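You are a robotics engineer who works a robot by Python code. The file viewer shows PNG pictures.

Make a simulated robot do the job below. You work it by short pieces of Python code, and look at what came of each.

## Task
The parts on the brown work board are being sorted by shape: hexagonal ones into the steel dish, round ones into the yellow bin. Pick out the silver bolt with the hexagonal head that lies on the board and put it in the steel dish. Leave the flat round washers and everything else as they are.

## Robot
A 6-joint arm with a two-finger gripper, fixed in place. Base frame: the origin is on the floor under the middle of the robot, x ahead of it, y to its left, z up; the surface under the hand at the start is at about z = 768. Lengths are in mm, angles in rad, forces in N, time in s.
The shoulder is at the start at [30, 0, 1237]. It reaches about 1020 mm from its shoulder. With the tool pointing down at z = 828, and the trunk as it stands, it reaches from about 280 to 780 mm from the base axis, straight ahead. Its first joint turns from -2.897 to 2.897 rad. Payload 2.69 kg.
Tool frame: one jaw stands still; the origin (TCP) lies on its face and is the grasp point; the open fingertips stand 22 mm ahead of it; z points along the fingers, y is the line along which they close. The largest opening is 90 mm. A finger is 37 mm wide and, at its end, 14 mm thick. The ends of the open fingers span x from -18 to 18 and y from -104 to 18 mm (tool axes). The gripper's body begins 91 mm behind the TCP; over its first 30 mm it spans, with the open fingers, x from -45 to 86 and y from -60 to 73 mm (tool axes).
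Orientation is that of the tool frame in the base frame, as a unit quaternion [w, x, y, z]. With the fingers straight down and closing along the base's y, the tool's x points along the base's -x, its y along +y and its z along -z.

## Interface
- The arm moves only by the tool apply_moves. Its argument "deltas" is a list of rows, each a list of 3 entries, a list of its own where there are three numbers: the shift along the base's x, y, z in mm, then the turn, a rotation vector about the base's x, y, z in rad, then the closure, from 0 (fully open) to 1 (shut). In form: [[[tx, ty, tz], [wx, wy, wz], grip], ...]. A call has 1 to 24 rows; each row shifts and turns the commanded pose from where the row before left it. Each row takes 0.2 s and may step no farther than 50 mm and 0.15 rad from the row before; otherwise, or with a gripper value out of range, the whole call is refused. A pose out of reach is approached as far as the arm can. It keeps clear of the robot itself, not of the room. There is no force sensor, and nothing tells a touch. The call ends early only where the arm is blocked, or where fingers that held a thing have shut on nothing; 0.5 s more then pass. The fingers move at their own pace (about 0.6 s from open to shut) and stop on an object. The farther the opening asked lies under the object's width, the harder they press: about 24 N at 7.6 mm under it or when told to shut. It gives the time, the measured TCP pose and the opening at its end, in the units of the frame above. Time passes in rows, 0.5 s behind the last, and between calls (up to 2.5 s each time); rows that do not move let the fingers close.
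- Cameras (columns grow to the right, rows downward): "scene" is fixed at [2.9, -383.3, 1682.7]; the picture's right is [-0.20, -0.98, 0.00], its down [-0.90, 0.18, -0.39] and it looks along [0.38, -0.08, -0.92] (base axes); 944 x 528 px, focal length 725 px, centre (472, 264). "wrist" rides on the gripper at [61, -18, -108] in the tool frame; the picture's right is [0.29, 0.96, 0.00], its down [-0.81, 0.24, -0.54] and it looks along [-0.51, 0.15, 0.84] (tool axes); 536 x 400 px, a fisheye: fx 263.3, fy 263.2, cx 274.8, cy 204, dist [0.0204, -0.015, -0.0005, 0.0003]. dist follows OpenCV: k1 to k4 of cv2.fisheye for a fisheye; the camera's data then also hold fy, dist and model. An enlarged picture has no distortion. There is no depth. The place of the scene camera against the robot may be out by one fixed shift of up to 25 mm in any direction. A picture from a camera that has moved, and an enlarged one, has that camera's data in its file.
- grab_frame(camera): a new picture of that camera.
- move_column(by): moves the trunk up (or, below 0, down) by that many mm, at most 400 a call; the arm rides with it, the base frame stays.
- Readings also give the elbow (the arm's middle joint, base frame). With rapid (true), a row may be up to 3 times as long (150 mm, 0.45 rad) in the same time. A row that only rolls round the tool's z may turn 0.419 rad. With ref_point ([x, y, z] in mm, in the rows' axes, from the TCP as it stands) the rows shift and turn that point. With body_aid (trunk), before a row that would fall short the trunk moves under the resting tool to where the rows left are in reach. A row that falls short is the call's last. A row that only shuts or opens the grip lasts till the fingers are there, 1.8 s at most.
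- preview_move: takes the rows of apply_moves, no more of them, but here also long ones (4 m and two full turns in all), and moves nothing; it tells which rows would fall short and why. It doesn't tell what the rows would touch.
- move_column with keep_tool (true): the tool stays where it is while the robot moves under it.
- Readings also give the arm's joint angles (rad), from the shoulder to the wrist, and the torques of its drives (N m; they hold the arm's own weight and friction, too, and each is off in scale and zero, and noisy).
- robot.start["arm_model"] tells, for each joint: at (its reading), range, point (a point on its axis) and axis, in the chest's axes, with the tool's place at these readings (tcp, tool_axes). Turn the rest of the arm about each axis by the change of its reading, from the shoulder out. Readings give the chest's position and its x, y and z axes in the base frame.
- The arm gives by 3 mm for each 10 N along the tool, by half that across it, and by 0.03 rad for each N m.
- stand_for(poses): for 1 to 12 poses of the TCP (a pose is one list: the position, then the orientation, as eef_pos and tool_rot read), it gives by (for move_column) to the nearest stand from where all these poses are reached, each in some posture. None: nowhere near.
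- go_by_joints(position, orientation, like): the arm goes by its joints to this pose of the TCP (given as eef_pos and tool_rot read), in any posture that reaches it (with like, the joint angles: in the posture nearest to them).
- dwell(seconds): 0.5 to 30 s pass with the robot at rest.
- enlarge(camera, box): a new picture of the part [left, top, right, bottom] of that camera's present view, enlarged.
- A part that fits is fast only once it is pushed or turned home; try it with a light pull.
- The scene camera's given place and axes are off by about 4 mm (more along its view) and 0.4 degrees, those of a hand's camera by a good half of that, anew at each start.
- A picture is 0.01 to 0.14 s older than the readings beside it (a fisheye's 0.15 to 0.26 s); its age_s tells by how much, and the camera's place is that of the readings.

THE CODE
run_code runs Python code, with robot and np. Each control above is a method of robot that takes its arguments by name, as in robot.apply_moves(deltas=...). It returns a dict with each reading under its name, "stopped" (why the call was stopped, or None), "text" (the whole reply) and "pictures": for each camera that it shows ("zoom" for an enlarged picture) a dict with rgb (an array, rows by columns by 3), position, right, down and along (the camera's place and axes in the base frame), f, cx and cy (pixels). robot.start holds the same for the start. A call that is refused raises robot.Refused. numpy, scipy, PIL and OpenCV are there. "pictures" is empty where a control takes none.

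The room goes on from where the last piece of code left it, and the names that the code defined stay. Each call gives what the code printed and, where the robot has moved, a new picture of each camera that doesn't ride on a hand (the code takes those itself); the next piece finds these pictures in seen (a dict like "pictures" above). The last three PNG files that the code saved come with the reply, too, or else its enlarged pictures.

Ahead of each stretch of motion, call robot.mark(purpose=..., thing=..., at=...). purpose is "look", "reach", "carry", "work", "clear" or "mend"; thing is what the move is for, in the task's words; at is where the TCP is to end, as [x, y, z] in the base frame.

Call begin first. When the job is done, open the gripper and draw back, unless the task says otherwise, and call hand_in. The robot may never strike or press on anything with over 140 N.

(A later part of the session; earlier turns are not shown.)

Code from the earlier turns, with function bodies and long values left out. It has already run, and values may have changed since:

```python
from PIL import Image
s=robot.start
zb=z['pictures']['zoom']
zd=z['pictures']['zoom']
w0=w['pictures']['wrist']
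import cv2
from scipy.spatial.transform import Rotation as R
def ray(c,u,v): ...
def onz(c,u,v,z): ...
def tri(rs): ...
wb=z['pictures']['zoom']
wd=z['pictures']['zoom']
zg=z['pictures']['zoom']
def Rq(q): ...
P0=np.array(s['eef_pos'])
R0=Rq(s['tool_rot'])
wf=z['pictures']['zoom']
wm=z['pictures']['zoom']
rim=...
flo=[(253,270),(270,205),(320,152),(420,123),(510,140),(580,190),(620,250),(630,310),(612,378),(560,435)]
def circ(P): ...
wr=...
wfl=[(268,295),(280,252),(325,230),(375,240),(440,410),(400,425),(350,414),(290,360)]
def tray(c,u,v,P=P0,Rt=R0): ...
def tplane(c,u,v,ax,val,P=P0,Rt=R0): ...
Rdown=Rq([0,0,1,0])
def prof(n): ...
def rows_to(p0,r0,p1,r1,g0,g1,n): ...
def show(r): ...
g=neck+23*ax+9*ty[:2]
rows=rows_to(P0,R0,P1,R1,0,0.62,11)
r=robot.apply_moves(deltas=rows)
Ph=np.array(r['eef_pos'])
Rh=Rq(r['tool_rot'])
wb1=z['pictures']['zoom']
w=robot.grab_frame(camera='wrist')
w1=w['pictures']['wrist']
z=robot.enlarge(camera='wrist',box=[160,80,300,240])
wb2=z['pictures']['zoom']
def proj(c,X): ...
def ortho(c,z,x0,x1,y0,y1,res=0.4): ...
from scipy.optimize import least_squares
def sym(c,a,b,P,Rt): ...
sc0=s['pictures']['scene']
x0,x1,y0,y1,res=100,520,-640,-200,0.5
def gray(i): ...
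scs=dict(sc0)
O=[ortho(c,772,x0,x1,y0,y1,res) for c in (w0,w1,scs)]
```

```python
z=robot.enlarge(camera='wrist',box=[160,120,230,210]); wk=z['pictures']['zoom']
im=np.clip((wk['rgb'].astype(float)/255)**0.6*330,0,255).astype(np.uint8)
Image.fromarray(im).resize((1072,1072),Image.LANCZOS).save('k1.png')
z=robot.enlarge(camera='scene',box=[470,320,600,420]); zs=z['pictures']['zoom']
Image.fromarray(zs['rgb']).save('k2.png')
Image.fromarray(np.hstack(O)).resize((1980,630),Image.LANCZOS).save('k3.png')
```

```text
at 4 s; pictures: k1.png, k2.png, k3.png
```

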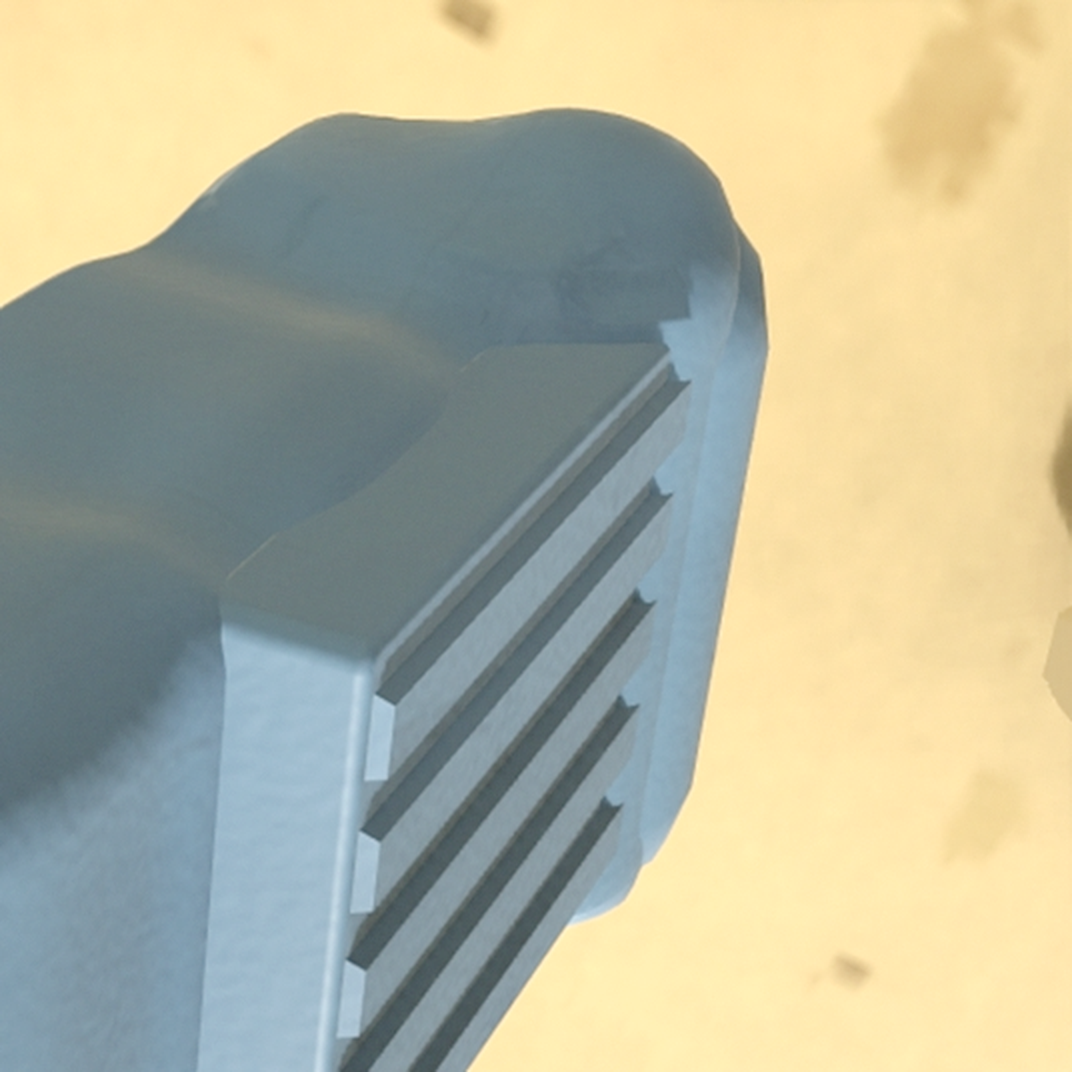

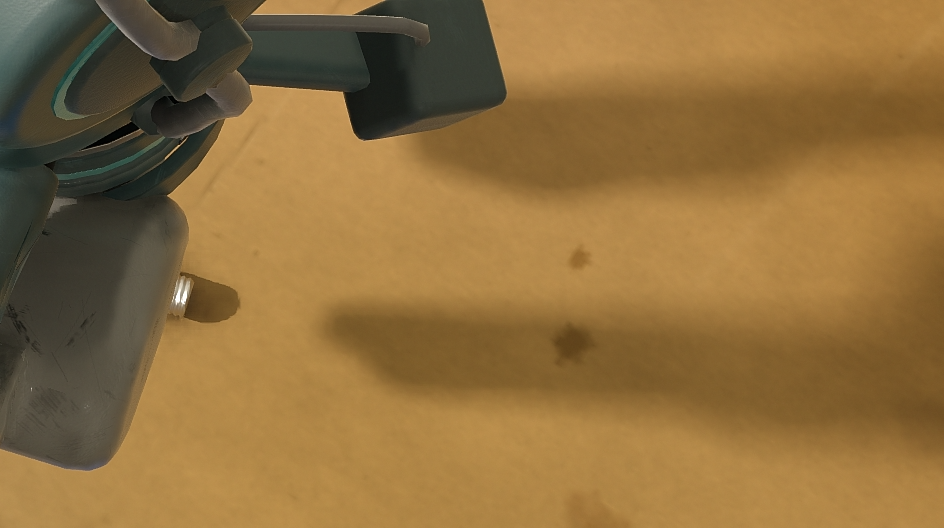

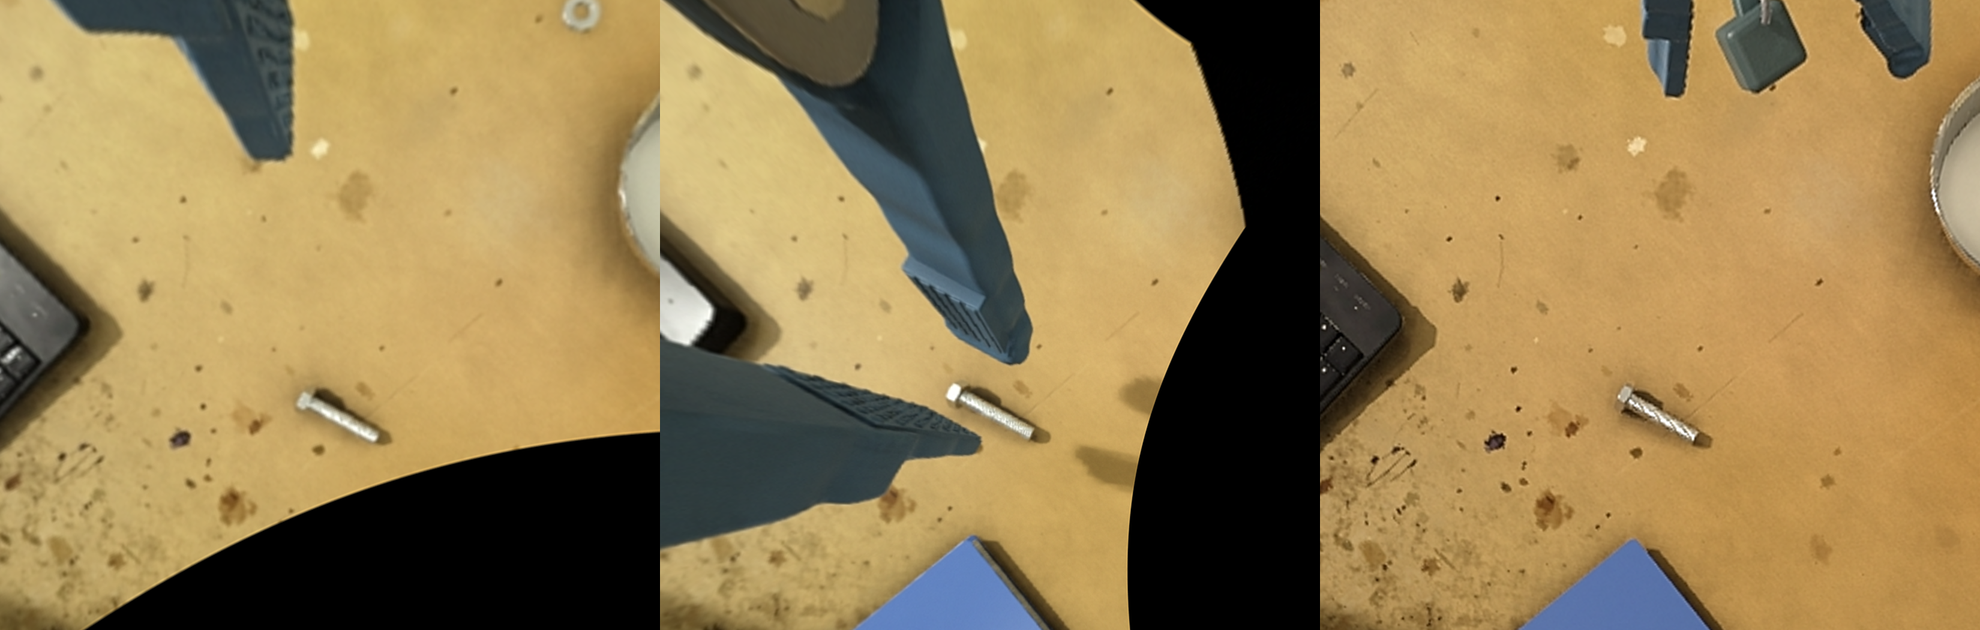

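```python
V=[[(453,91),(499,282),(448,213),(382,348),(183,200),(136,240),(146,290),(198,368),(274,350),(264,218),(226,307),(37,73),(319,450),(203,407),(179,439)],
[(1110,91),(1155,282),(1105,212),(1039,346),(841,199),(795,238),(804,288),(858,366),(932,348),None,(885,306),(695,72),None,None,None],
[None,(1819,282),(1767,211),(1702,348),(1498,198),(1449,239),(1459,290),(1513,369),(1590,350),(1580,217),(1541,307),(1348,69),(1636,453),(1517,408),(1494,441)]]
cams=[w0,w1,scs];obs=[]
for k in range(3):
    G=cv2.cvtColor(O[k],cv2.COLOR_RGB2GRAY).astype(float)
    for i,p in enumerate(V[k]):
        if p is None: continue
        u,v=(p[0]-660*k)/.75,p[1]/.75;h=16 if i in(6,10,11,12,14) else 9
        for _ in range(2):
            iu,iv=int(round(u)),int(round(v));pa=G[iv-h:iv+h+1,iu-h:iu+h+1];d=np.median(np.r_[pa[0],pa[-1],pa[:,0],pa[:,-1]])-pa;d=np.clip(d-0.35*d.max(),0,None)
            yy,xx=np.mgrid[-h:h+1,-h:h+1];u,v=iu+(d*xx).sum()/d.sum(),iv+(d*yy).sum()/d.sum()
        X=np.array([x1-v*res,y1-u*res,772]);obs.append((k,i,proj(cams[k],X)[0]+0.5,X))
N=len(V[0]);Xi=np.array([[o[3][:2] for o in obs if o[1]==i][0] for i in range(N)])
def adj(c,dp,dr):
    c=dict(c);c['position']=c['position']+dp;Q=R.from_rotvec(dr)
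    for k in('right','down','along'):c[k]=Q.apply(c[k])
    return c
def wadj(c,x,Rt): return adj(c,Rt.apply(x[0:3]),Rt.apply(x[3:6]))
def fun(x,off):
    C=[adj(wadj(w0,x,R0),x[13:16],x[16:19]),wadj(w1,x,Rh),adj(sc0,x[6:9],x[9:12])];pts=np.c_[x[19:19+2*N].reshape(N,2),np.full(N,x[12])]
    r_=[(proj(C[k],pts[i])[0]-(uv+off))/0.3 for k,i,uv,_ in obs]
    tip=np.array([x[-1],0,21.5])
    r_.append((proj(wadj(wf,x,R0),P0+R0.apply(tip))[0]-[207,71])/3)
    r_.append((proj(adj(zg,x[6:9],x[9:12]),P0+x[13:16]+R0.apply(tip))[0]-[330,458])/3)
    return np.r_[np.concatenate(r_),x[0:3]/2,x[3:6]/0.004,x[6:9]/12,x[9:12]/0.007,x[13:16]/0.4,x[16:19]/0.002,(x[-1]-15.5)/1.5]
for off in (0,-0.5):
    xx0=np.r_[np.zeros(12),772,np.zeros(6),Xi.ravel(),15.5];o=least_squares(fun,xx0,args=(off,),x_scale='jac');x=o.x
    cov=np.linalg.inv(o.jac.T@o.jac)
    print(off,'cost',o.cost,'z',x[12],'+-',cov[12,12]**.5,'wrist',x[:3],x[3:6]*1000,'scene',x[6:9],x[9:12]*1000,x[-1])
    c2=wadj(wb2,x,Rh)
    a=onz(c2,815/2,243/2,x[12]+5);b=onz(c2,706/2,640/2,x[12]+8);print('tip',a,'neck',b,np.linalg.norm(a-b),'tool',Rh.inv().apply(a-Ph),Rh.inv().apply(b-Ph))
    print('dia',np.linalg.norm(onz(c2,727/2,420/2,x[12]+6.5)-onz(c2,803/2,440/2,x[12]+6.5)))
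    ck=wadj(wk,x,Rh)
    print('knob',sym(ck,(768/2,345/2),(692/2,790/2),Ph,Rh),sym(ck,(735/2,310/2),(638/2,870/2),Ph,Rh))
    cs=adj(zs,x[6:9],x[9:12])
    print('shadow',Rh.inv().apply(onz(cs,328,320,x[12])-Ph),Rh.inv().apply(onz(cs,418,140,x[12])-Ph))
    c1=wadj(w1,x,Rh);print(Rh.inv().apply(onz(c1,555/2,120/2,x[12])-Ph),Rh.inv().apply(onz(c1,418/2,66/2,x[12])-Ph),'bolt shadow',Rh.inv().apply(onz(c2,815/2,110/2,x[12])-Ph))
```

```text
0 cost 6.648417038261182 z 768.2082688707065 +- 2.0403723550134303 wrist [0.14 0.27 0.26] [-2.22  1.6   1.7 ] scene [  7.57 -14.08 -10.63] [ 6.95 -2.21 -1.77] 15.79930573650755
tip [ 229.46 -447.23  773.21] neck [ 252.83 -404.52  776.21] 48.781762589192326 tool [24.35 -9.88 73.96] [-24.35  -9.99  71.04]
dia 9.121611689436309
knob (array([ 11.24, -33.63,  11.71]), [np.float64(0.03090124941001376), np.float64(0.030901249410002045)]) (array([ 13.87, -34.77,   7.96]), [np.float64(0.08387653545503823), np.float64(0.0838765354550168)])
shadow [ 58.03 -15.73  78.91] [ 66.85 -65.08  78.94]
[ 56.39 -13.99  78.91] [ 63.49 -63.67  78.95] bolt shadow [ 36.59 -13.48  78.94]
-0.5 cost 7.143612140751283 z 768.0585459762583 +- 2.03862489334611 wrist [0.15 0.21 0.41] [-3.66  0.38  1.35] scene [  8.66 -12.8  -10.39] [ 5.09 -0.42 -2.84] 15.786522824297894
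tip [ 229.37 -446.93  773.06] neck [ 252.75 -404.18  776.06] 48.819082738269636 tool [24.12 -9.65 74.11] [-24.61  -9.75  71.19]
dia 9.125722934282303
knob (array([ 11.22, -33.45,  11.53]), [np.float64(0.03280992466757442), np.float64(0.03280992466756039)]) (array([ 13.84, -34.59,   7.8 ]), [np.float64(0.0814697003948509), np.float64(0.08146970039484965)])
shadow [ 58.87 -15.52  79.06] [ 67.74 -64.87  79.09]
[ 56.16 -13.78  79.06] [ 63.25 -63.44  79.1 ] bolt shadow [ 36.37 -13.26  79.09]
at 4 s; pictures: none, as the robot has not moved
```

```python
o=least_squares(fun,xx0,args=(0,),x_scale='jac');xb=o.x
cm=wadj(wm,xb,R0);ck=wadj(wk,xb,Rh);c2=wadj(wb2,xb,Rh)
im=np.clip((wm['rgb'].astype(float)/255)**0.6*330,0,255).astype(np.uint8)
Image.fromarray(im[120:450,230:480]).resize((1000,1320),Image.LANCZOS).save('k1.png')
print('now rear',sym(ck,(372/2,660/2),(372/2,660/2),Ph,Rh)[0], sym(c2,(249/2,660/2),(213/2,1003/2),Ph,Rh)[0])
for uv,xv in [((428,421),-12.9),((415,200),12.9),((442,300),-11.2),((428,192),11.2),((410,285),12.9)]: print(uv,tplane(cm,*uv,0,xv))
cg=adj(zg,xb[6:9],xb[9:12])
for xv in (11,15): print('scene knob centre',tplane(cg,701,332,0,xv))
print('head end',onz(c2,688/2,720/2,768+16),onz(c2,697/2,675/2,768+15.6),'corners',onz(c2,620/2,655/2,776),onz(c2,773/2,690/2,776))
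print('tip top',onz(c2,815/2,240/2,768+9.4),'tip sides',onz(c2,776/2,232/2,772.8),onz(c2,853/2,254/2,772.8))
cb=adj(zb,xb[6:9],xb[9:12]);a=onz(cb,607,338,772.8);b=onz(cb,258,226,776);print(a,b,np.linalg.norm(a-b),(a-b)/np.linalg.norm(a-b))
```

```text
now rear [  0.   -44.57  -3.31] [ 12.95 -38.65 -25.96]
(428, 421) [-12.9  -74.07 -30.7 ]
(415, 200) [ 12.9  -91.    -2.35]
(442, 300) [-11.2  -92.97   4.1 ]
(428, 192) [ 11.2  -94.57   6.52]
(410, 285) [ 12.9  -73.21 -30.97]
scene knob centre [ 11.   -97.83  -1.42]
scene knob centre [ 15.   -96.22  -9.06]
head end [ 256.24 -397.93  784.  ] [ 253.66 -403.47  783.6 ] corners [ 263.99 -404.66  776.  ] [ 246.28 -395.9   776.  ]
tip top [ 229.14 -448.34  777.4 ] tip sides [ 233.45 -449.17  772.8 ] [ 225.6  -445.15  772.8 ]
[ 229.14 -448.06  772.8 ] [ 256.85 -398.2   776.  ] 57.12920395441766 [-0.49 -0.87 -0.06]
at 4 s; pictures: k1.png
```

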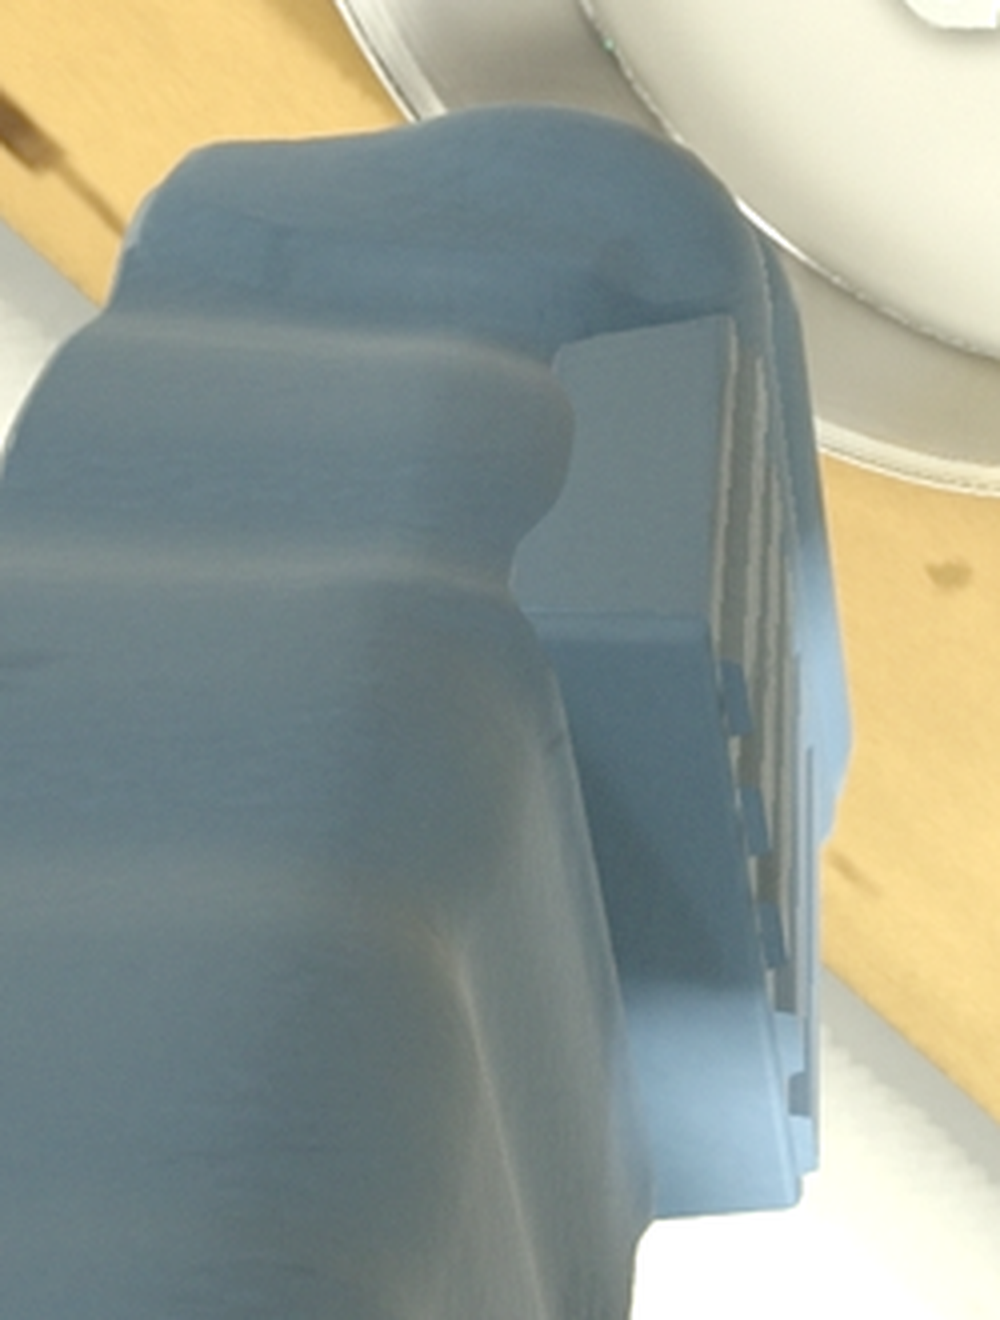

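```python
u=np.array([0.482,0.876,0]);head=np.array([256.7,-398.0,776])
yaw2=-np.arctan2(u[0],u[1]);th=np.radians(5.5)
R2=R.from_rotvec([0,0,yaw2])*R.from_rotvec([th,0,0])*Rdown
print(R2.apply([0,1,0]),R2.apply([0,-63.5,10.2]),R2.apply([0,0,22]))
Pg=head+2.5*u;Pg[2]=791.7
P2=Pg.copy();P2[2]=814
gop=1-69/90
rows=rows_to(Ph,Rh,P2,R2,0.62,gop,15)
print(max(np.linalg.norm(r_[1]) for r_ in rows))
pv=robot.preview_move(deltas=rows+[[[0,0,-23],[0,0,0],gop]]);print(pv['text'])
assert 'every row' in pv['text'] and R2.apply([0,1,0])[2]>0
robot.mark(purpose='reach',thing='silver bolt with the hexagonal head',at=list(map(float,Pg)))
r=robot.apply_moves(deltas=rows);show(r)
Pk=np.array(r['eef_pos']);Rk=Rq(r['tool_rot'])
w2=robot.grab_frame(camera='wrist')['pictures']['wrist'];print(w2['position'])
Image.fromarray(w2['rgb']).resize((1072,800),Image.LANCZOS).save('m1.png')
wb3=robot.enlarge(camera='wrist',box=[100,70,320,230])['pictures']['zoom']
Image.fromarray(wb3['rgb']).resize((1072,1072),Image.LANCZOS).save('m2.png')
```

```text
[0.48 0.87 0.1 ] [-30.   -54.52 -16.24] [  1.02   1.85 -21.9 ]
0.14705052452855724
every row is in reach
t: 7.3
eef_pos: [258.0, -395.6, 813.4]
tool_rot: [0.011, 0.248, 0.968, 0.044]
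gripper_width: 70.1
joint angles: [1.086, 1.019, 0.0, 1.963, 0.353, 0.22, -0.932]
joint torques: [0.19, -33.04, 0.73, -2.02, 0.05, 0.22, 0.08]
elbow: [197.3, -321.9, 1416.1]
joints allow a turn about the tool's z of: [4.014, -2.094]
trunk travel left (down, up): [-305.0, 235.0]
chest position: [3.2, -2.3, 1236.9]
chest axes: [[1.0, 0.0, -0.0018], [0.0, 1.0, 0.0027], [0.0018, -0.0027, 1.0]]
[ 191.6 -389.8  919.2]
at 7 s; pictures: scene, m1.png, m2.png
```

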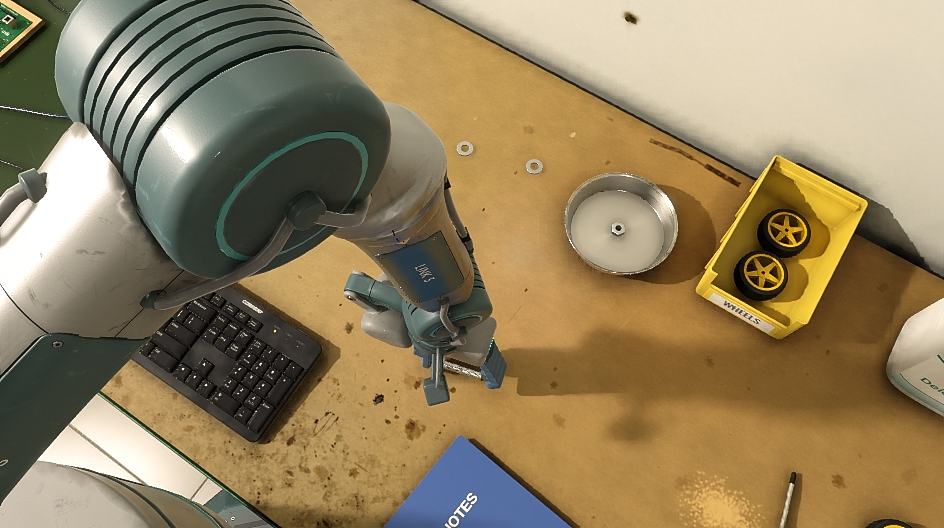

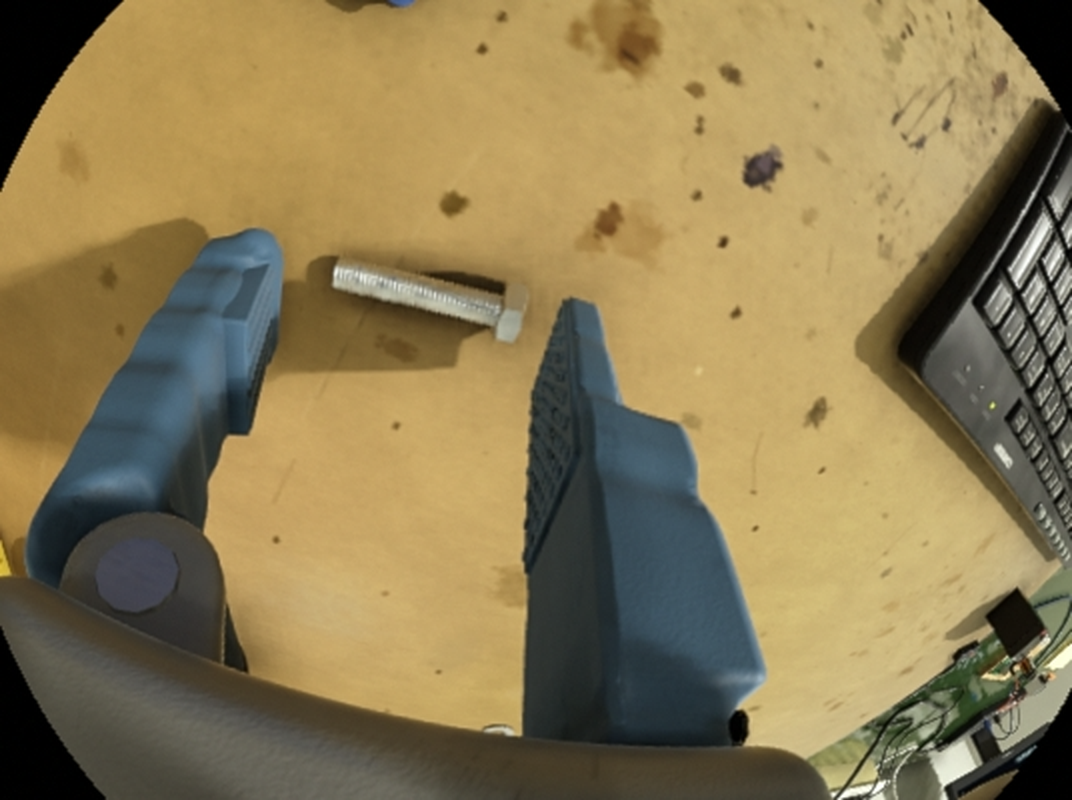

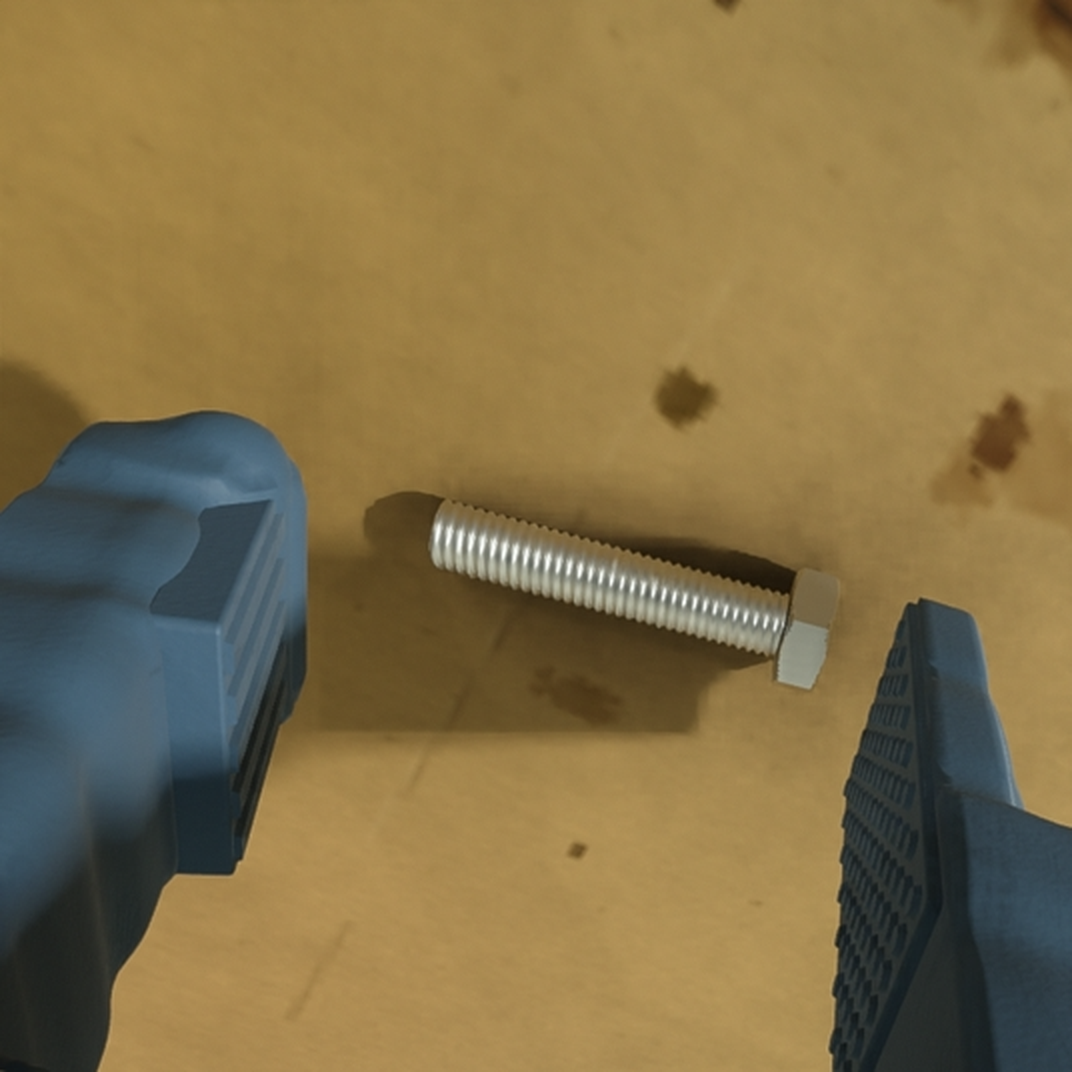

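```python
c3=wadj(w2,xb,Rk);O3=ortho(c3,768,x0,x1,y0,y1,res);G=cv2.cvtColor(O3,cv2.COLOR_RGB2GRAY).astype(float)
pts=xb[19:19+2*N].reshape(N,2);obs3=[]
for i in (0,1,3,4,5,6,7,12,13,14):
    uu,v=(y1-pts[i,1])/res,(x1-pts[i,0])/res;h=16 if i in(6,10,11,12,14) else 9
    for _ in range(3):
        iu,iv=int(round(uu)),int(round(v));pa=G[iv-h:iv+h+1,iu-h:iu+h+1];d=np.median(np.r_[pa[0],pa[-1],pa[:,0],pa[:,-1]])-pa;d=np.clip(d-0.35*d.max(),0,None)
        yy,xx=np.mgrid[-h:h+1,-h:h+1];uu,v=iu+(d*xx).sum()/d.sum(),iv+(d*yy).sum()/d.sum()
    X=np.array([x1-v*res,y1-uu*res,768]);obs3.append((i,proj(c3,X)[0]+0.5));print(i,X[:2]-pts[i])
def fun3(y,off):
    x=y[12:];c=adj(wadj(w2,x,Rk),y[:3],y[3:6]);p=np.c_[x[19:19+2*N].reshape(N,2),np.full(N,x[12])]
    return np.r_[fun(x,off),np.concatenate([(proj(c,p[i])[0]-uv-off)/0.3 for i,uv in obs3]),y[:3]/0.4,y[3:6]/0.002,y[6:12]]
for off in (-0.5,0):
    o=least_squares(fun3,np.r_[np.zeros(12),xb],args=(off,),x_scale='jac');y=o.x;x=y[12:];cov=np.linalg.inv(o.jac.T@o.jac)
    print(off,o.cost,'z',x[12],cov[24,24]**.5,x[:3],x[3:6]*1e3,x[6:9],y[:3],y[3:6]*1e3)
    cc=adj(wadj(wb3,x,Rk),y[:3],y[3:6]);zt=x[12];v_=np.array([-u[1],u[0],0])
    for nm,X in(('tip',onz(cc,436/2,533/2,zt+4.8)),('head',onz(cc,829/2,630/2,zt+8))): print(nm,X,(X-Pk)@u,(X-Pk)@v_)
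    print('knob',sym(cc,(304/2,490/2),(307/2,678/2),Pk,Rk),'pad rear',sym(cc,(219/2,627/2),(236/2,873/2),Pk,Rk))
xf=x
print(Rk.apply([0,-63.5,10.2]),Rk.apply([0,0,22]),Rk.apply([1,0,0]))
```

```text
0 [-3.42 -0.05]
1 [-2.55 -0.26]
3 [-2.73 -0.4 ]
4 [-4.17 -1.04]
5 [-4.06 -1.5 ]
6 [-3.86 -1.4 ]
7 [-3.18 -1.21]
12 [-2.51 -0.81]
13 [-2.92 -1.3 ]
14 [-2.82 -1.51]
-0.5 13.2639441403199 z 765.3889225973963 1.796934191531118 [-0.25  1.1   2.14] [-4.46  2.45 -0.16] [  9.63 -14.53  -9.81] [0.5  0.14 0.23] [ 1.2  -1.36 -2.02]
tip [ 228.94 -447.48  770.19] -59.45591347315761 0.4477226018750461
head [ 255.73 -396.51  773.39] -1.8899831503827116 1.5519500894494853
knob (array([ 12.19, -69.06,  11.55]), [np.float64(0.11788008631564907), np.float64(0.11788008631567101)]) pad rear (array([ 13.33, -59.2 , -25.07]), [np.float64(0.1667859999390886), np.float64(0.16678599993908083)])
0 11.722569478485548 z 765.8323784019385 1.7978747427567947 [-0.19  1.07  1.76] [-2.8   3.61  0.42] [  8.35 -15.51 -10.15] [0.43 0.13 0.23] [ 1.16 -1.12 -1.99]
tip [ 228.43 -447.64  770.63] -59.83559460868809 0.8172856610837851
head [ 255.19 -396.69  773.83] -2.3130399045936327 1.9338425948179194
knob (array([ 12.24, -69.65,  11.74]), [np.float64(0.11912926438189107), np.float64(0.1191292643819057)]) pad rear (array([ 13.37, -59.64, -25.12]), [np.float64(0.169518957836645), np.float64(0.16951895783664048)])
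[-29.97 -54.64 -15.91] [  0.95   1.75 -21.91] [-0.88  0.48  0.  ]
at 7 s; pictures: none, as the robot has not moved
```

```python
Pg=Pk+1.5*u+1.0*v_;Pg[2]=790.7
robot.mark(purpose='reach',thing='silver bolt with the hexagonal head',at=list(map(float,Pg)))
r=robot.apply_moves(deltas=rows_to(Pk,Rk,Pg,Rk,gop,gop,4));show(r)
Pl=np.array(r['eef_pos']);Rl=Rq(r['tool_rot'])
wb4=robot.enlarge(camera='wrist',box=[100,90,320,230])['pictures']['zoom']
Image.fromarray(wb4['rgb']).resize((1072,1072),Image.LANCZOS).save('n1.png')
zs2=robot.enlarge(camera='scene',box=[410,330,540,410])['pictures']['zoom']
Image.fromarray(zs2['rgb']).save('n2.png')
```

```text
t: 8.4
eef_pos: [257.7, -394.4, 790.4]
tool_rot: [0.01, 0.248, 0.968, 0.044]
gripper_width: 70.1
joint angles: [1.086, 1.075, 0.0, 1.937, 0.403, 0.194, -0.984]
joint torques: [-0.06, -34.76, 0.8, -1.49, 0.05, 0.05, 0.04]
elbow: [206.4, -333.2, 1394.4]
joints allow a turn about the tool's z of: [4.014, -2.094]
trunk travel left (down, up): [-305.0, 235.0]
chest position: [2.1, -2.8, 1236.1]
chest axes: [[1.0, 0.0, -0.0018], [0.0, 1.0, 0.0028], [0.0018, -0.0028, 1.0]]
at 8 s; pictures: scene, n1.png, n2.png
```

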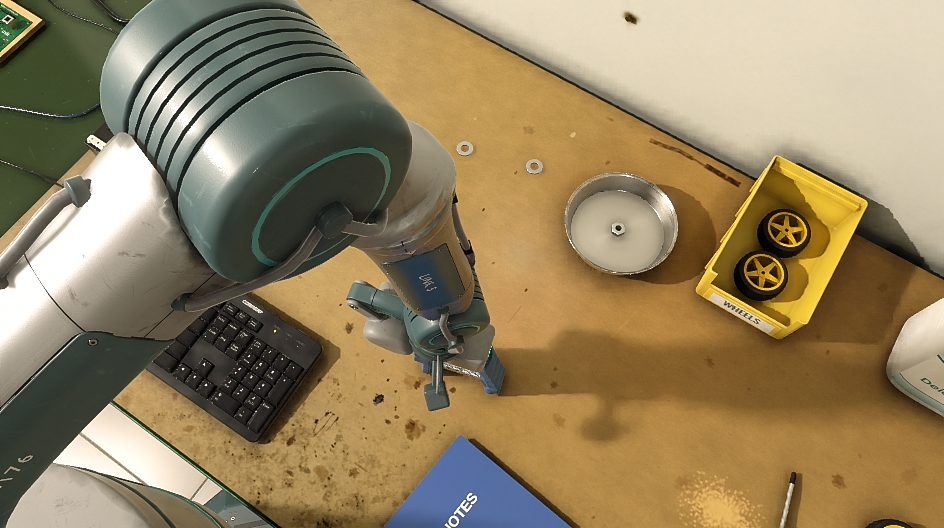

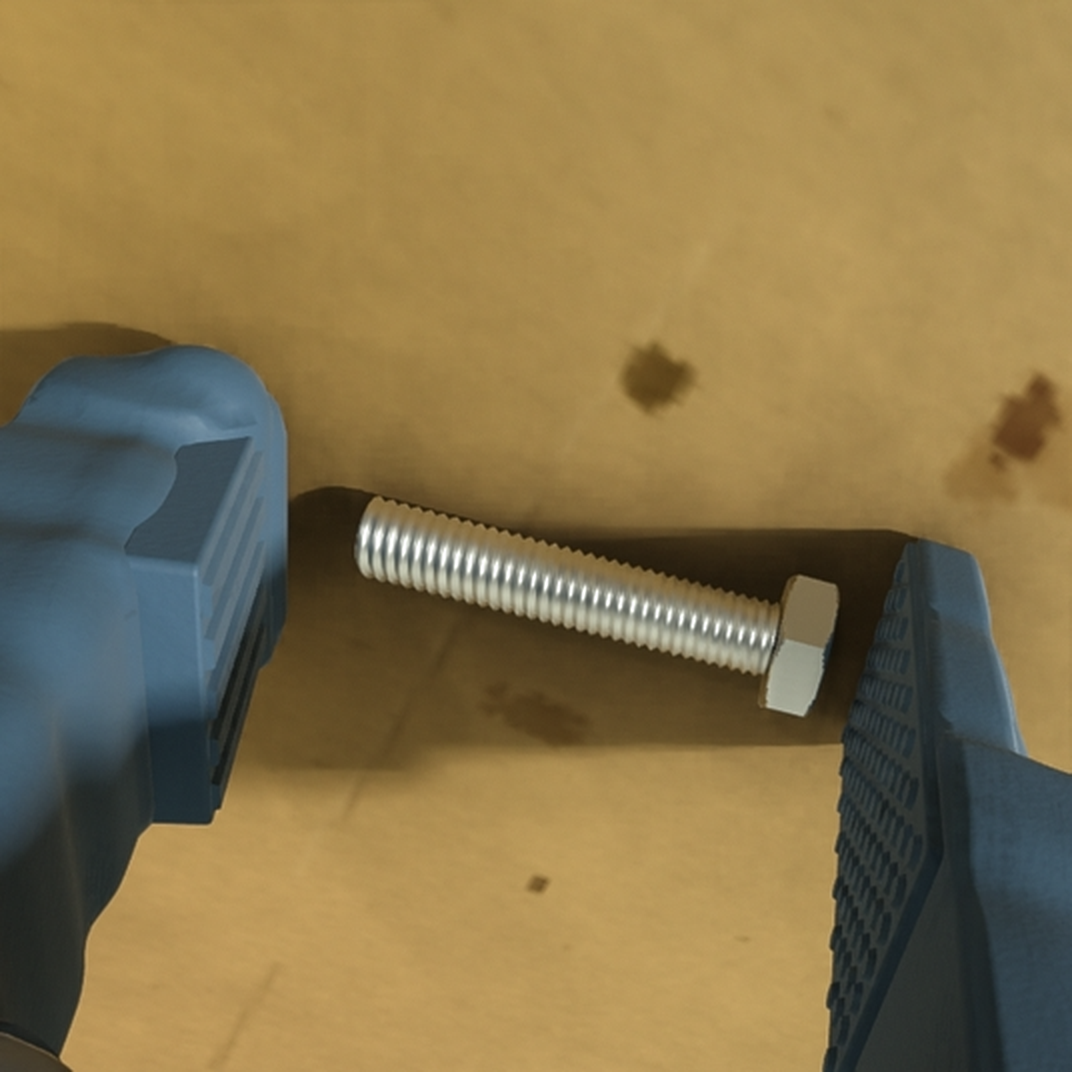

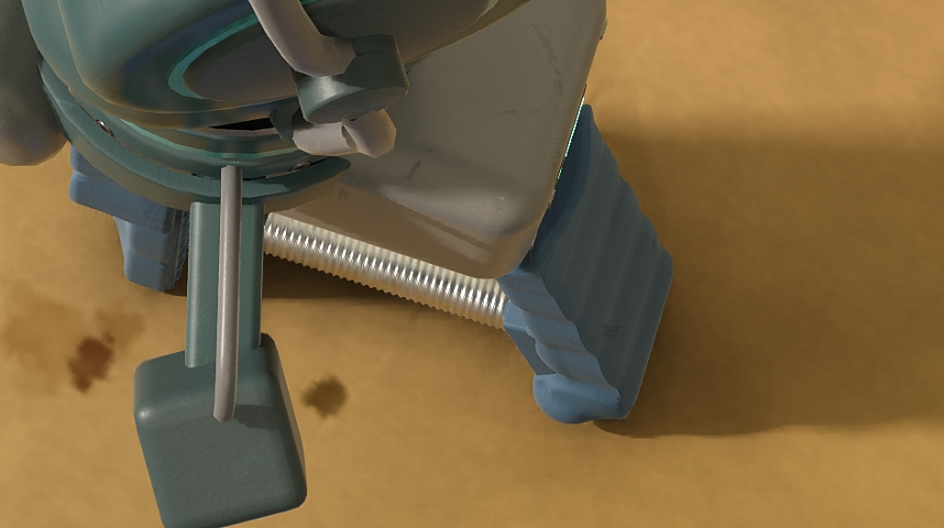

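```python
robot.mark(purpose='reach',thing='silver bolt with the hexagonal head',at=list(map(float,Pl-3*u)))
d=list(map(float,-1.5*u+np.array([0,0,0.2])))
r=robot.apply_moves(deltas=[[d,[0,0,0],0.31],[d,[0,0,0],0.39],[[0,0,0],[0,0,0],0.53],[[0,0,0],[0,0,0],0.53]]);show(r)
Pc=np.array(r['eef_pos']);Rc=Rq(r['tool_rot'])
wb5=robot.enlarge(camera='wrist',box=[100,90,320,230])['pictures']['zoom']
Image.fromarray(wb5['rgb']).resize((1072,1072),Image.LANCZOS).save('o1.png')
cd=adj(zd,xf[6:9],xf[9:12]);cw=adj(wadj(wd,xf,R0),xf[13:16],xf[16:19])
for h in (795,800,805): print(h,circ([onz(cd,a,b,h) for a,b in rim]),circ([onz(cw,a,b,h) for a,b in wr]))
for h in (767,770,773): print('floor',h,circ([onz(cd,a,b,h) for a,b in flo]),circ([onz(cw,a,b,h) for a,b in wfl]))
print('nut',tri([ray(cd,445,276),ray(cw,357,337)]),onz(cd,445,276,777),onz(cd,418,276,777))
```

```text
t: 9.6
eef_pos: [257.3, -396.2, 791.1]
tool_rot: [0.014, 0.248, 0.968, 0.043]
gripper_width: 55.6
joint angles: [1.091, 1.073, 0.0, 1.936, 0.428, 0.192, -1.012]
joint torques: [-0.28, -34.21, 0.63, -1.78, 0.09, 0.3, 0.04]
elbow: [202.3, -330.5, 1397.5]
joints allow a turn about the tool's z of: [4.014, -2.094]
trunk travel left (down, up): [-305.0, 235.0]
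chest position: [2.1, -2.7, 1236.1]
chest axes: [[1.0, 0.0, -0.0018], [0.0, 1.0, 0.0027], [0.0018, -0.0027, 1.0]]
795 (array([ 392.11, -672.86]), np.float64(75.52312049735794), np.float64(0.43537054690663374)) (array([ 390.5 , -676.21]), np.float64(78.01252215825181), np.float64(0.9271372334772556))
800 (array([ 389.94, -671.3 ]), np.float64(75.09281363042282), np.float64(0.4328899431556316)) (array([ 388.99, -673.04]), np.float64(76.94213043945324), np.float64(0.9144161985786871))
805 (array([ 387.77, -669.74]), np.float64(74.6625067634924), np.float64(0.4304093394046041)) (array([ 387.49, -669.86]), np.float64(75.87173872066028), np.float64(0.901695163680094))
floor 767 (array([ 391.09, -672.04]), np.float64(64.04001055389436), np.float64(0.3830293647780163)) (array([ 390.41, -675.03]), np.float64(65.97739042557501), np.float64(0.43957581171901355))
floor 770 (array([ 389.83, -671.14]), np.float64(63.82785205945489), np.float64(0.3817604247410644)) (array([ 389.58, -673.27]), np.float64(65.47299037841118), np.float64(0.43621523533465983))
floor 773 (array([ 388.57, -670.23]), np.float64(63.61569356501121), np.float64(0.3804914847041143)) (array([ 388.74, -671.51]), np.float64(64.96859033123965), np.float64(0.43285465895031805))
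nut (array([ 386.1 , -668.38,  789.06]), [np.float64(0.23046042559063878), np.float64(0.2304604255904391)]) [ 391.45 -672.18  777.  ] [ 393.29 -663.32  777.  ]
at 10 s; pictures: scene, o1.png
```

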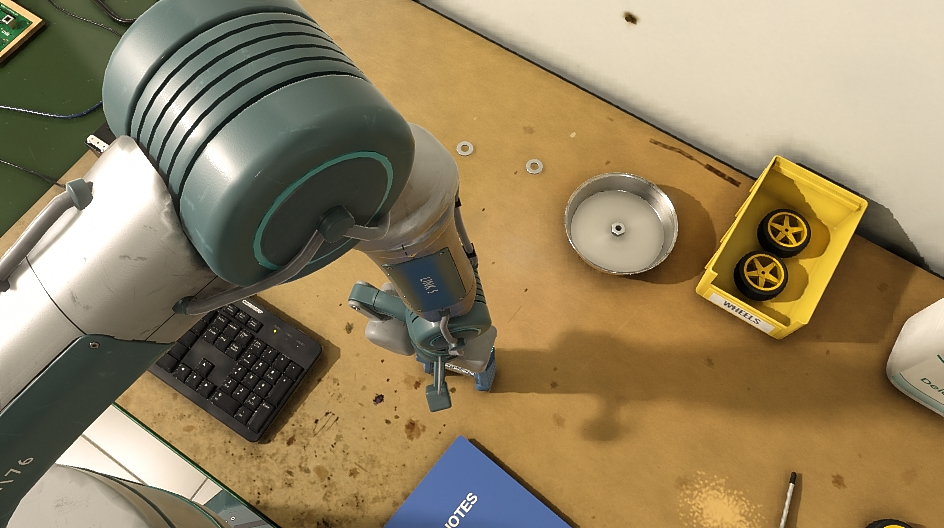

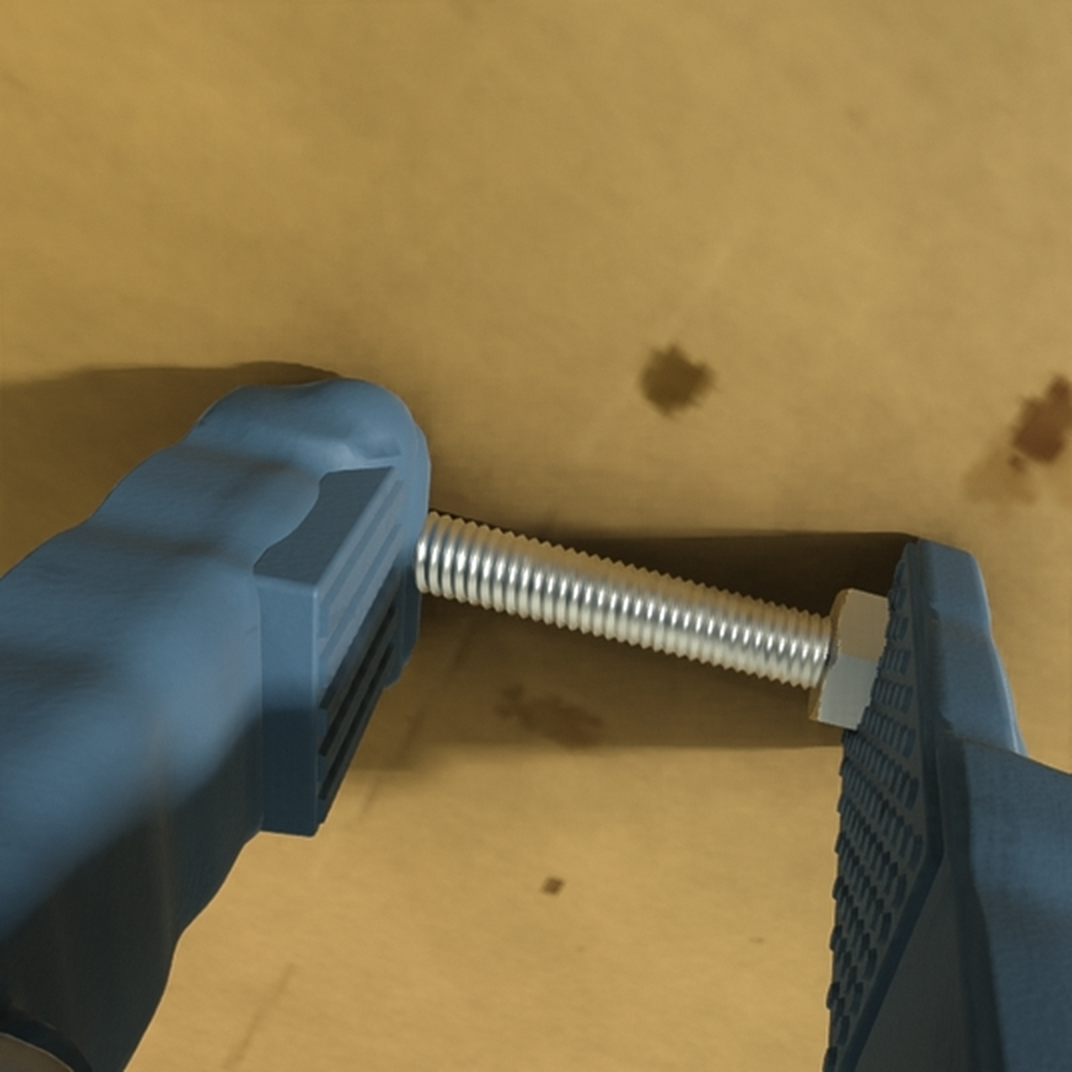

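```python
csf=adj(sc0,xf[6:9],xf[9:12]);wa,wb_=onz(csf,500,45,768),onz(csf,750,180,768);dc=np.array([390,-672.5,768.])
print('wall dist',np.linalg.norm(np.cross(dc-wa,(wb_-wa)/np.linalg.norm(wb_-wa))),(wb_-wa)/np.linalg.norm(wb_-wa))
Pd=dc+35*u+20*v_;Pd[2]=795
Pa=Pd.copy();Pa[2]=838
B=[Pc,Pc+[0,0,105],Pa+[0,0,65],Pa]
t=np.r_[0,np.cumsum(prof(15))][:,None]
path=(1-t)**3*B[0]+3*(1-t)**2*t*B[1]+3*(1-t)*t**2*B[2]+t**3*B[3]
for p in path: print(p, round(np.linalg.norm((p-75*u-dc)[:2])))
rows=[[list(map(float,d)),[0,0,0],0.53] for d in np.diff(path,axis=0)]
pv=robot.preview_move(deltas=rows+[[[0,0,-44],[0,0,0],0.53]]);print(pv['text'])
assert 'every row' in pv['text']
robot.mark(purpose='carry',thing='silver bolt into the steel dish',at=list(map(float,Pd)))
r=robot.apply_moves(deltas=rows);show(r)
Pe=np.array(r['eef_pos']);Re=Rq(r['tool_rot'])
w3=robot.grab_frame(camera='wrist')['pictures']['wrist'];print(w3['position'])
Image.fromarray(w3['rgb']).resize((1072,800),Image.LANCZOS).save('p1.png')
wb6=robot.enlarge(camera='wrist',box=[80,70,350,300])['pictures']['zoom']
Image.fromarray(wb6['rgb']).resize((1072,1072),Image.LANCZOS).save('p2.png')
```

```text
wall dist 175.09438289254223 [-0.72 -0.7   0.  ]
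[ 257.3 -396.2  791.1] 270
[ 257.52 -396.59  798.35] 269
[ 258.93 -399.11  810.49] 267
[ 262.82 -406.06  825.49] 259
[ 270.24 -419.32  841.26] 244
[ 281.62 -439.67  855.87] 221
[ 296.61 -466.46  867.76] 191
[ 314.12 -497.75  875.86] 156
[ 332.53 -530.65  879.63] 121
[ 350.04 -561.94  879.07] 88
[ 365.03 -588.73  874.7 ] 64
[ 376.41 -609.08  867.48] 50
[ 383.83 -622.34  858.7 ] 45
[ 387.72 -629.29  849.85] 45
[ 389.13 -631.81  842.47] 45
[ 389.35 -632.2   838.  ] 45
every row is in reach
t: 11.8
eef_pos: [337.1, -540.9, 879.7]
tool_rot: [0.012, 0.248, 0.968, 0.046]
gripper_width: 42.4
joint angles: [1.087, 1.072, 0.0, 1.431, 0.126, 0.693, -0.682]
joint torques: [-0.48, -38.88, 0.59, -5.38, 0.1, 0.1, 0.09]
elbow: [204.7, -330.9, 1400.6]
joints allow a turn about the tool's z of: [3.665, -2.269]
trunk travel left (down, up): [-305.0, 235.0]
chest position: [2.3, -3.1, 1236.1]
chest axes: [[1.0, 0.0, -0.002], [0.0, 1.0, 0.0031], [0.002, -0.0031, 1.0]]
stopped in row 9: the held thing left the tool; the commanded pose is now the measured one
[ 270.3 -536.8  986. ]
at 12 s; pictures: scene, p1.png, p2.png
```

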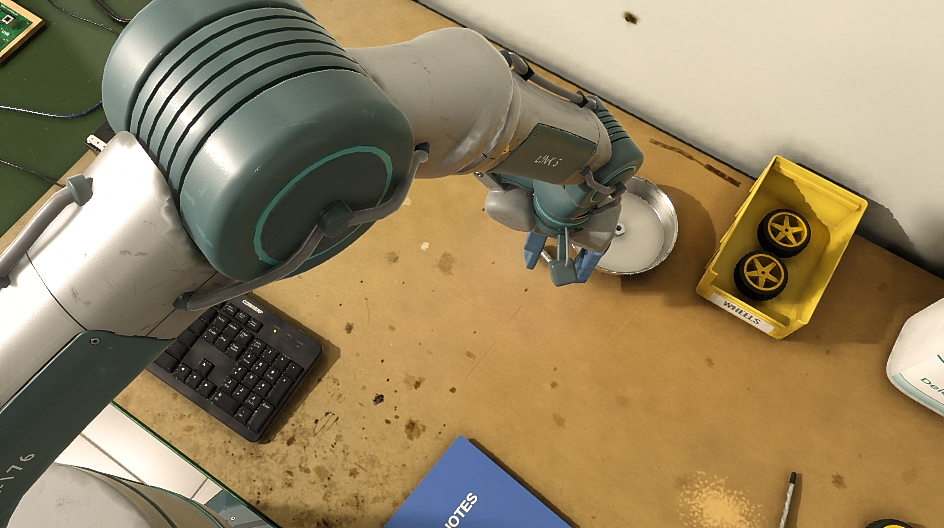

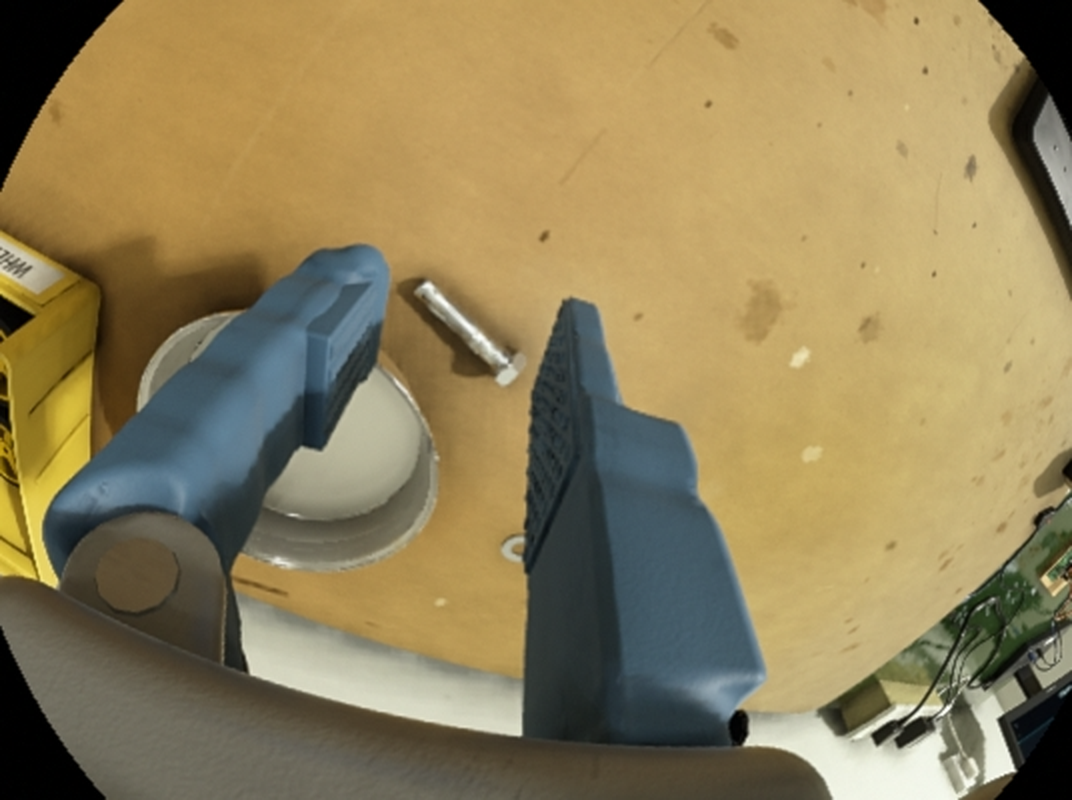

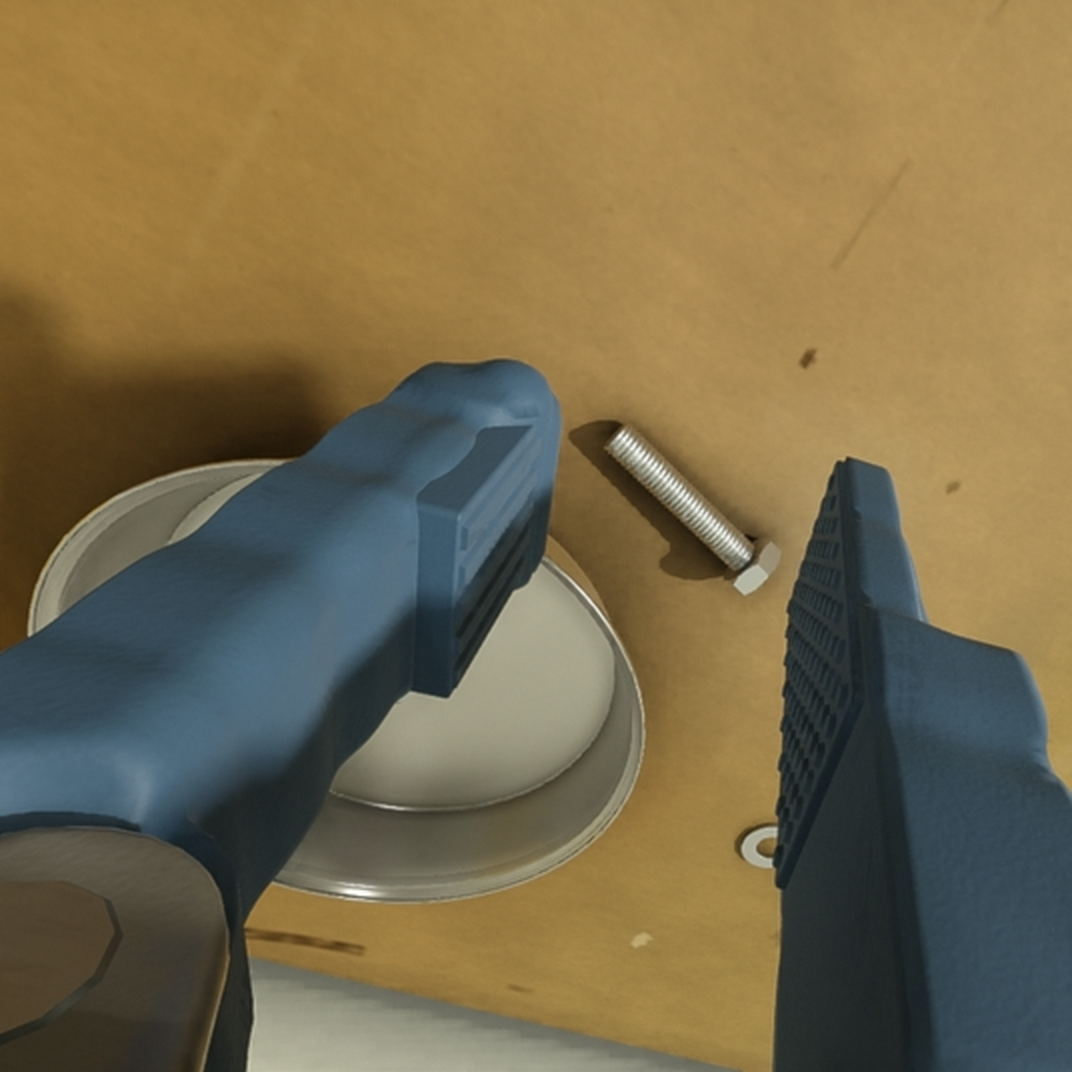

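```python
wb7=robot.enlarge(camera='wrist',box=[190,120,280,210])['pictures']['zoom']
Image.fromarray(wb7['rgb']).resize((1072,1072),Image.LANCZOS).save('q1.png');print(wb7['position'])
zs3=robot.enlarge(camera='scene',box=[440,130,700,300])['pictures']['zoom']
Image.fromarray(zs3['rgb']).save('q2.png')
im=np.clip((wb5['rgb'].astype(float)/255)**0.6*280,0,255).astype(np.uint8)
Image.fromarray(im[170:390,90:520]).resize((1720,880),Image.LANCZOS).save('q3.png')
c6=wadj(wb6,xf,Re)
a=onz(c6,616/2,436/2,771);b=onz(c6,765/2,575/2,774);print(a,b,np.linalg.norm(a-b),np.degrees(np.arctan2(*(b-a)[1::-1])))
```

```text
[ 270.3 -536.8  986. ]
[ 340.31 -585.52  771.  ] [ 391.47 -556.72  774.  ] 58.78579019281802 29.377431789083097
at 12 s; pictures: q1.png, q2.png, q3.png
```

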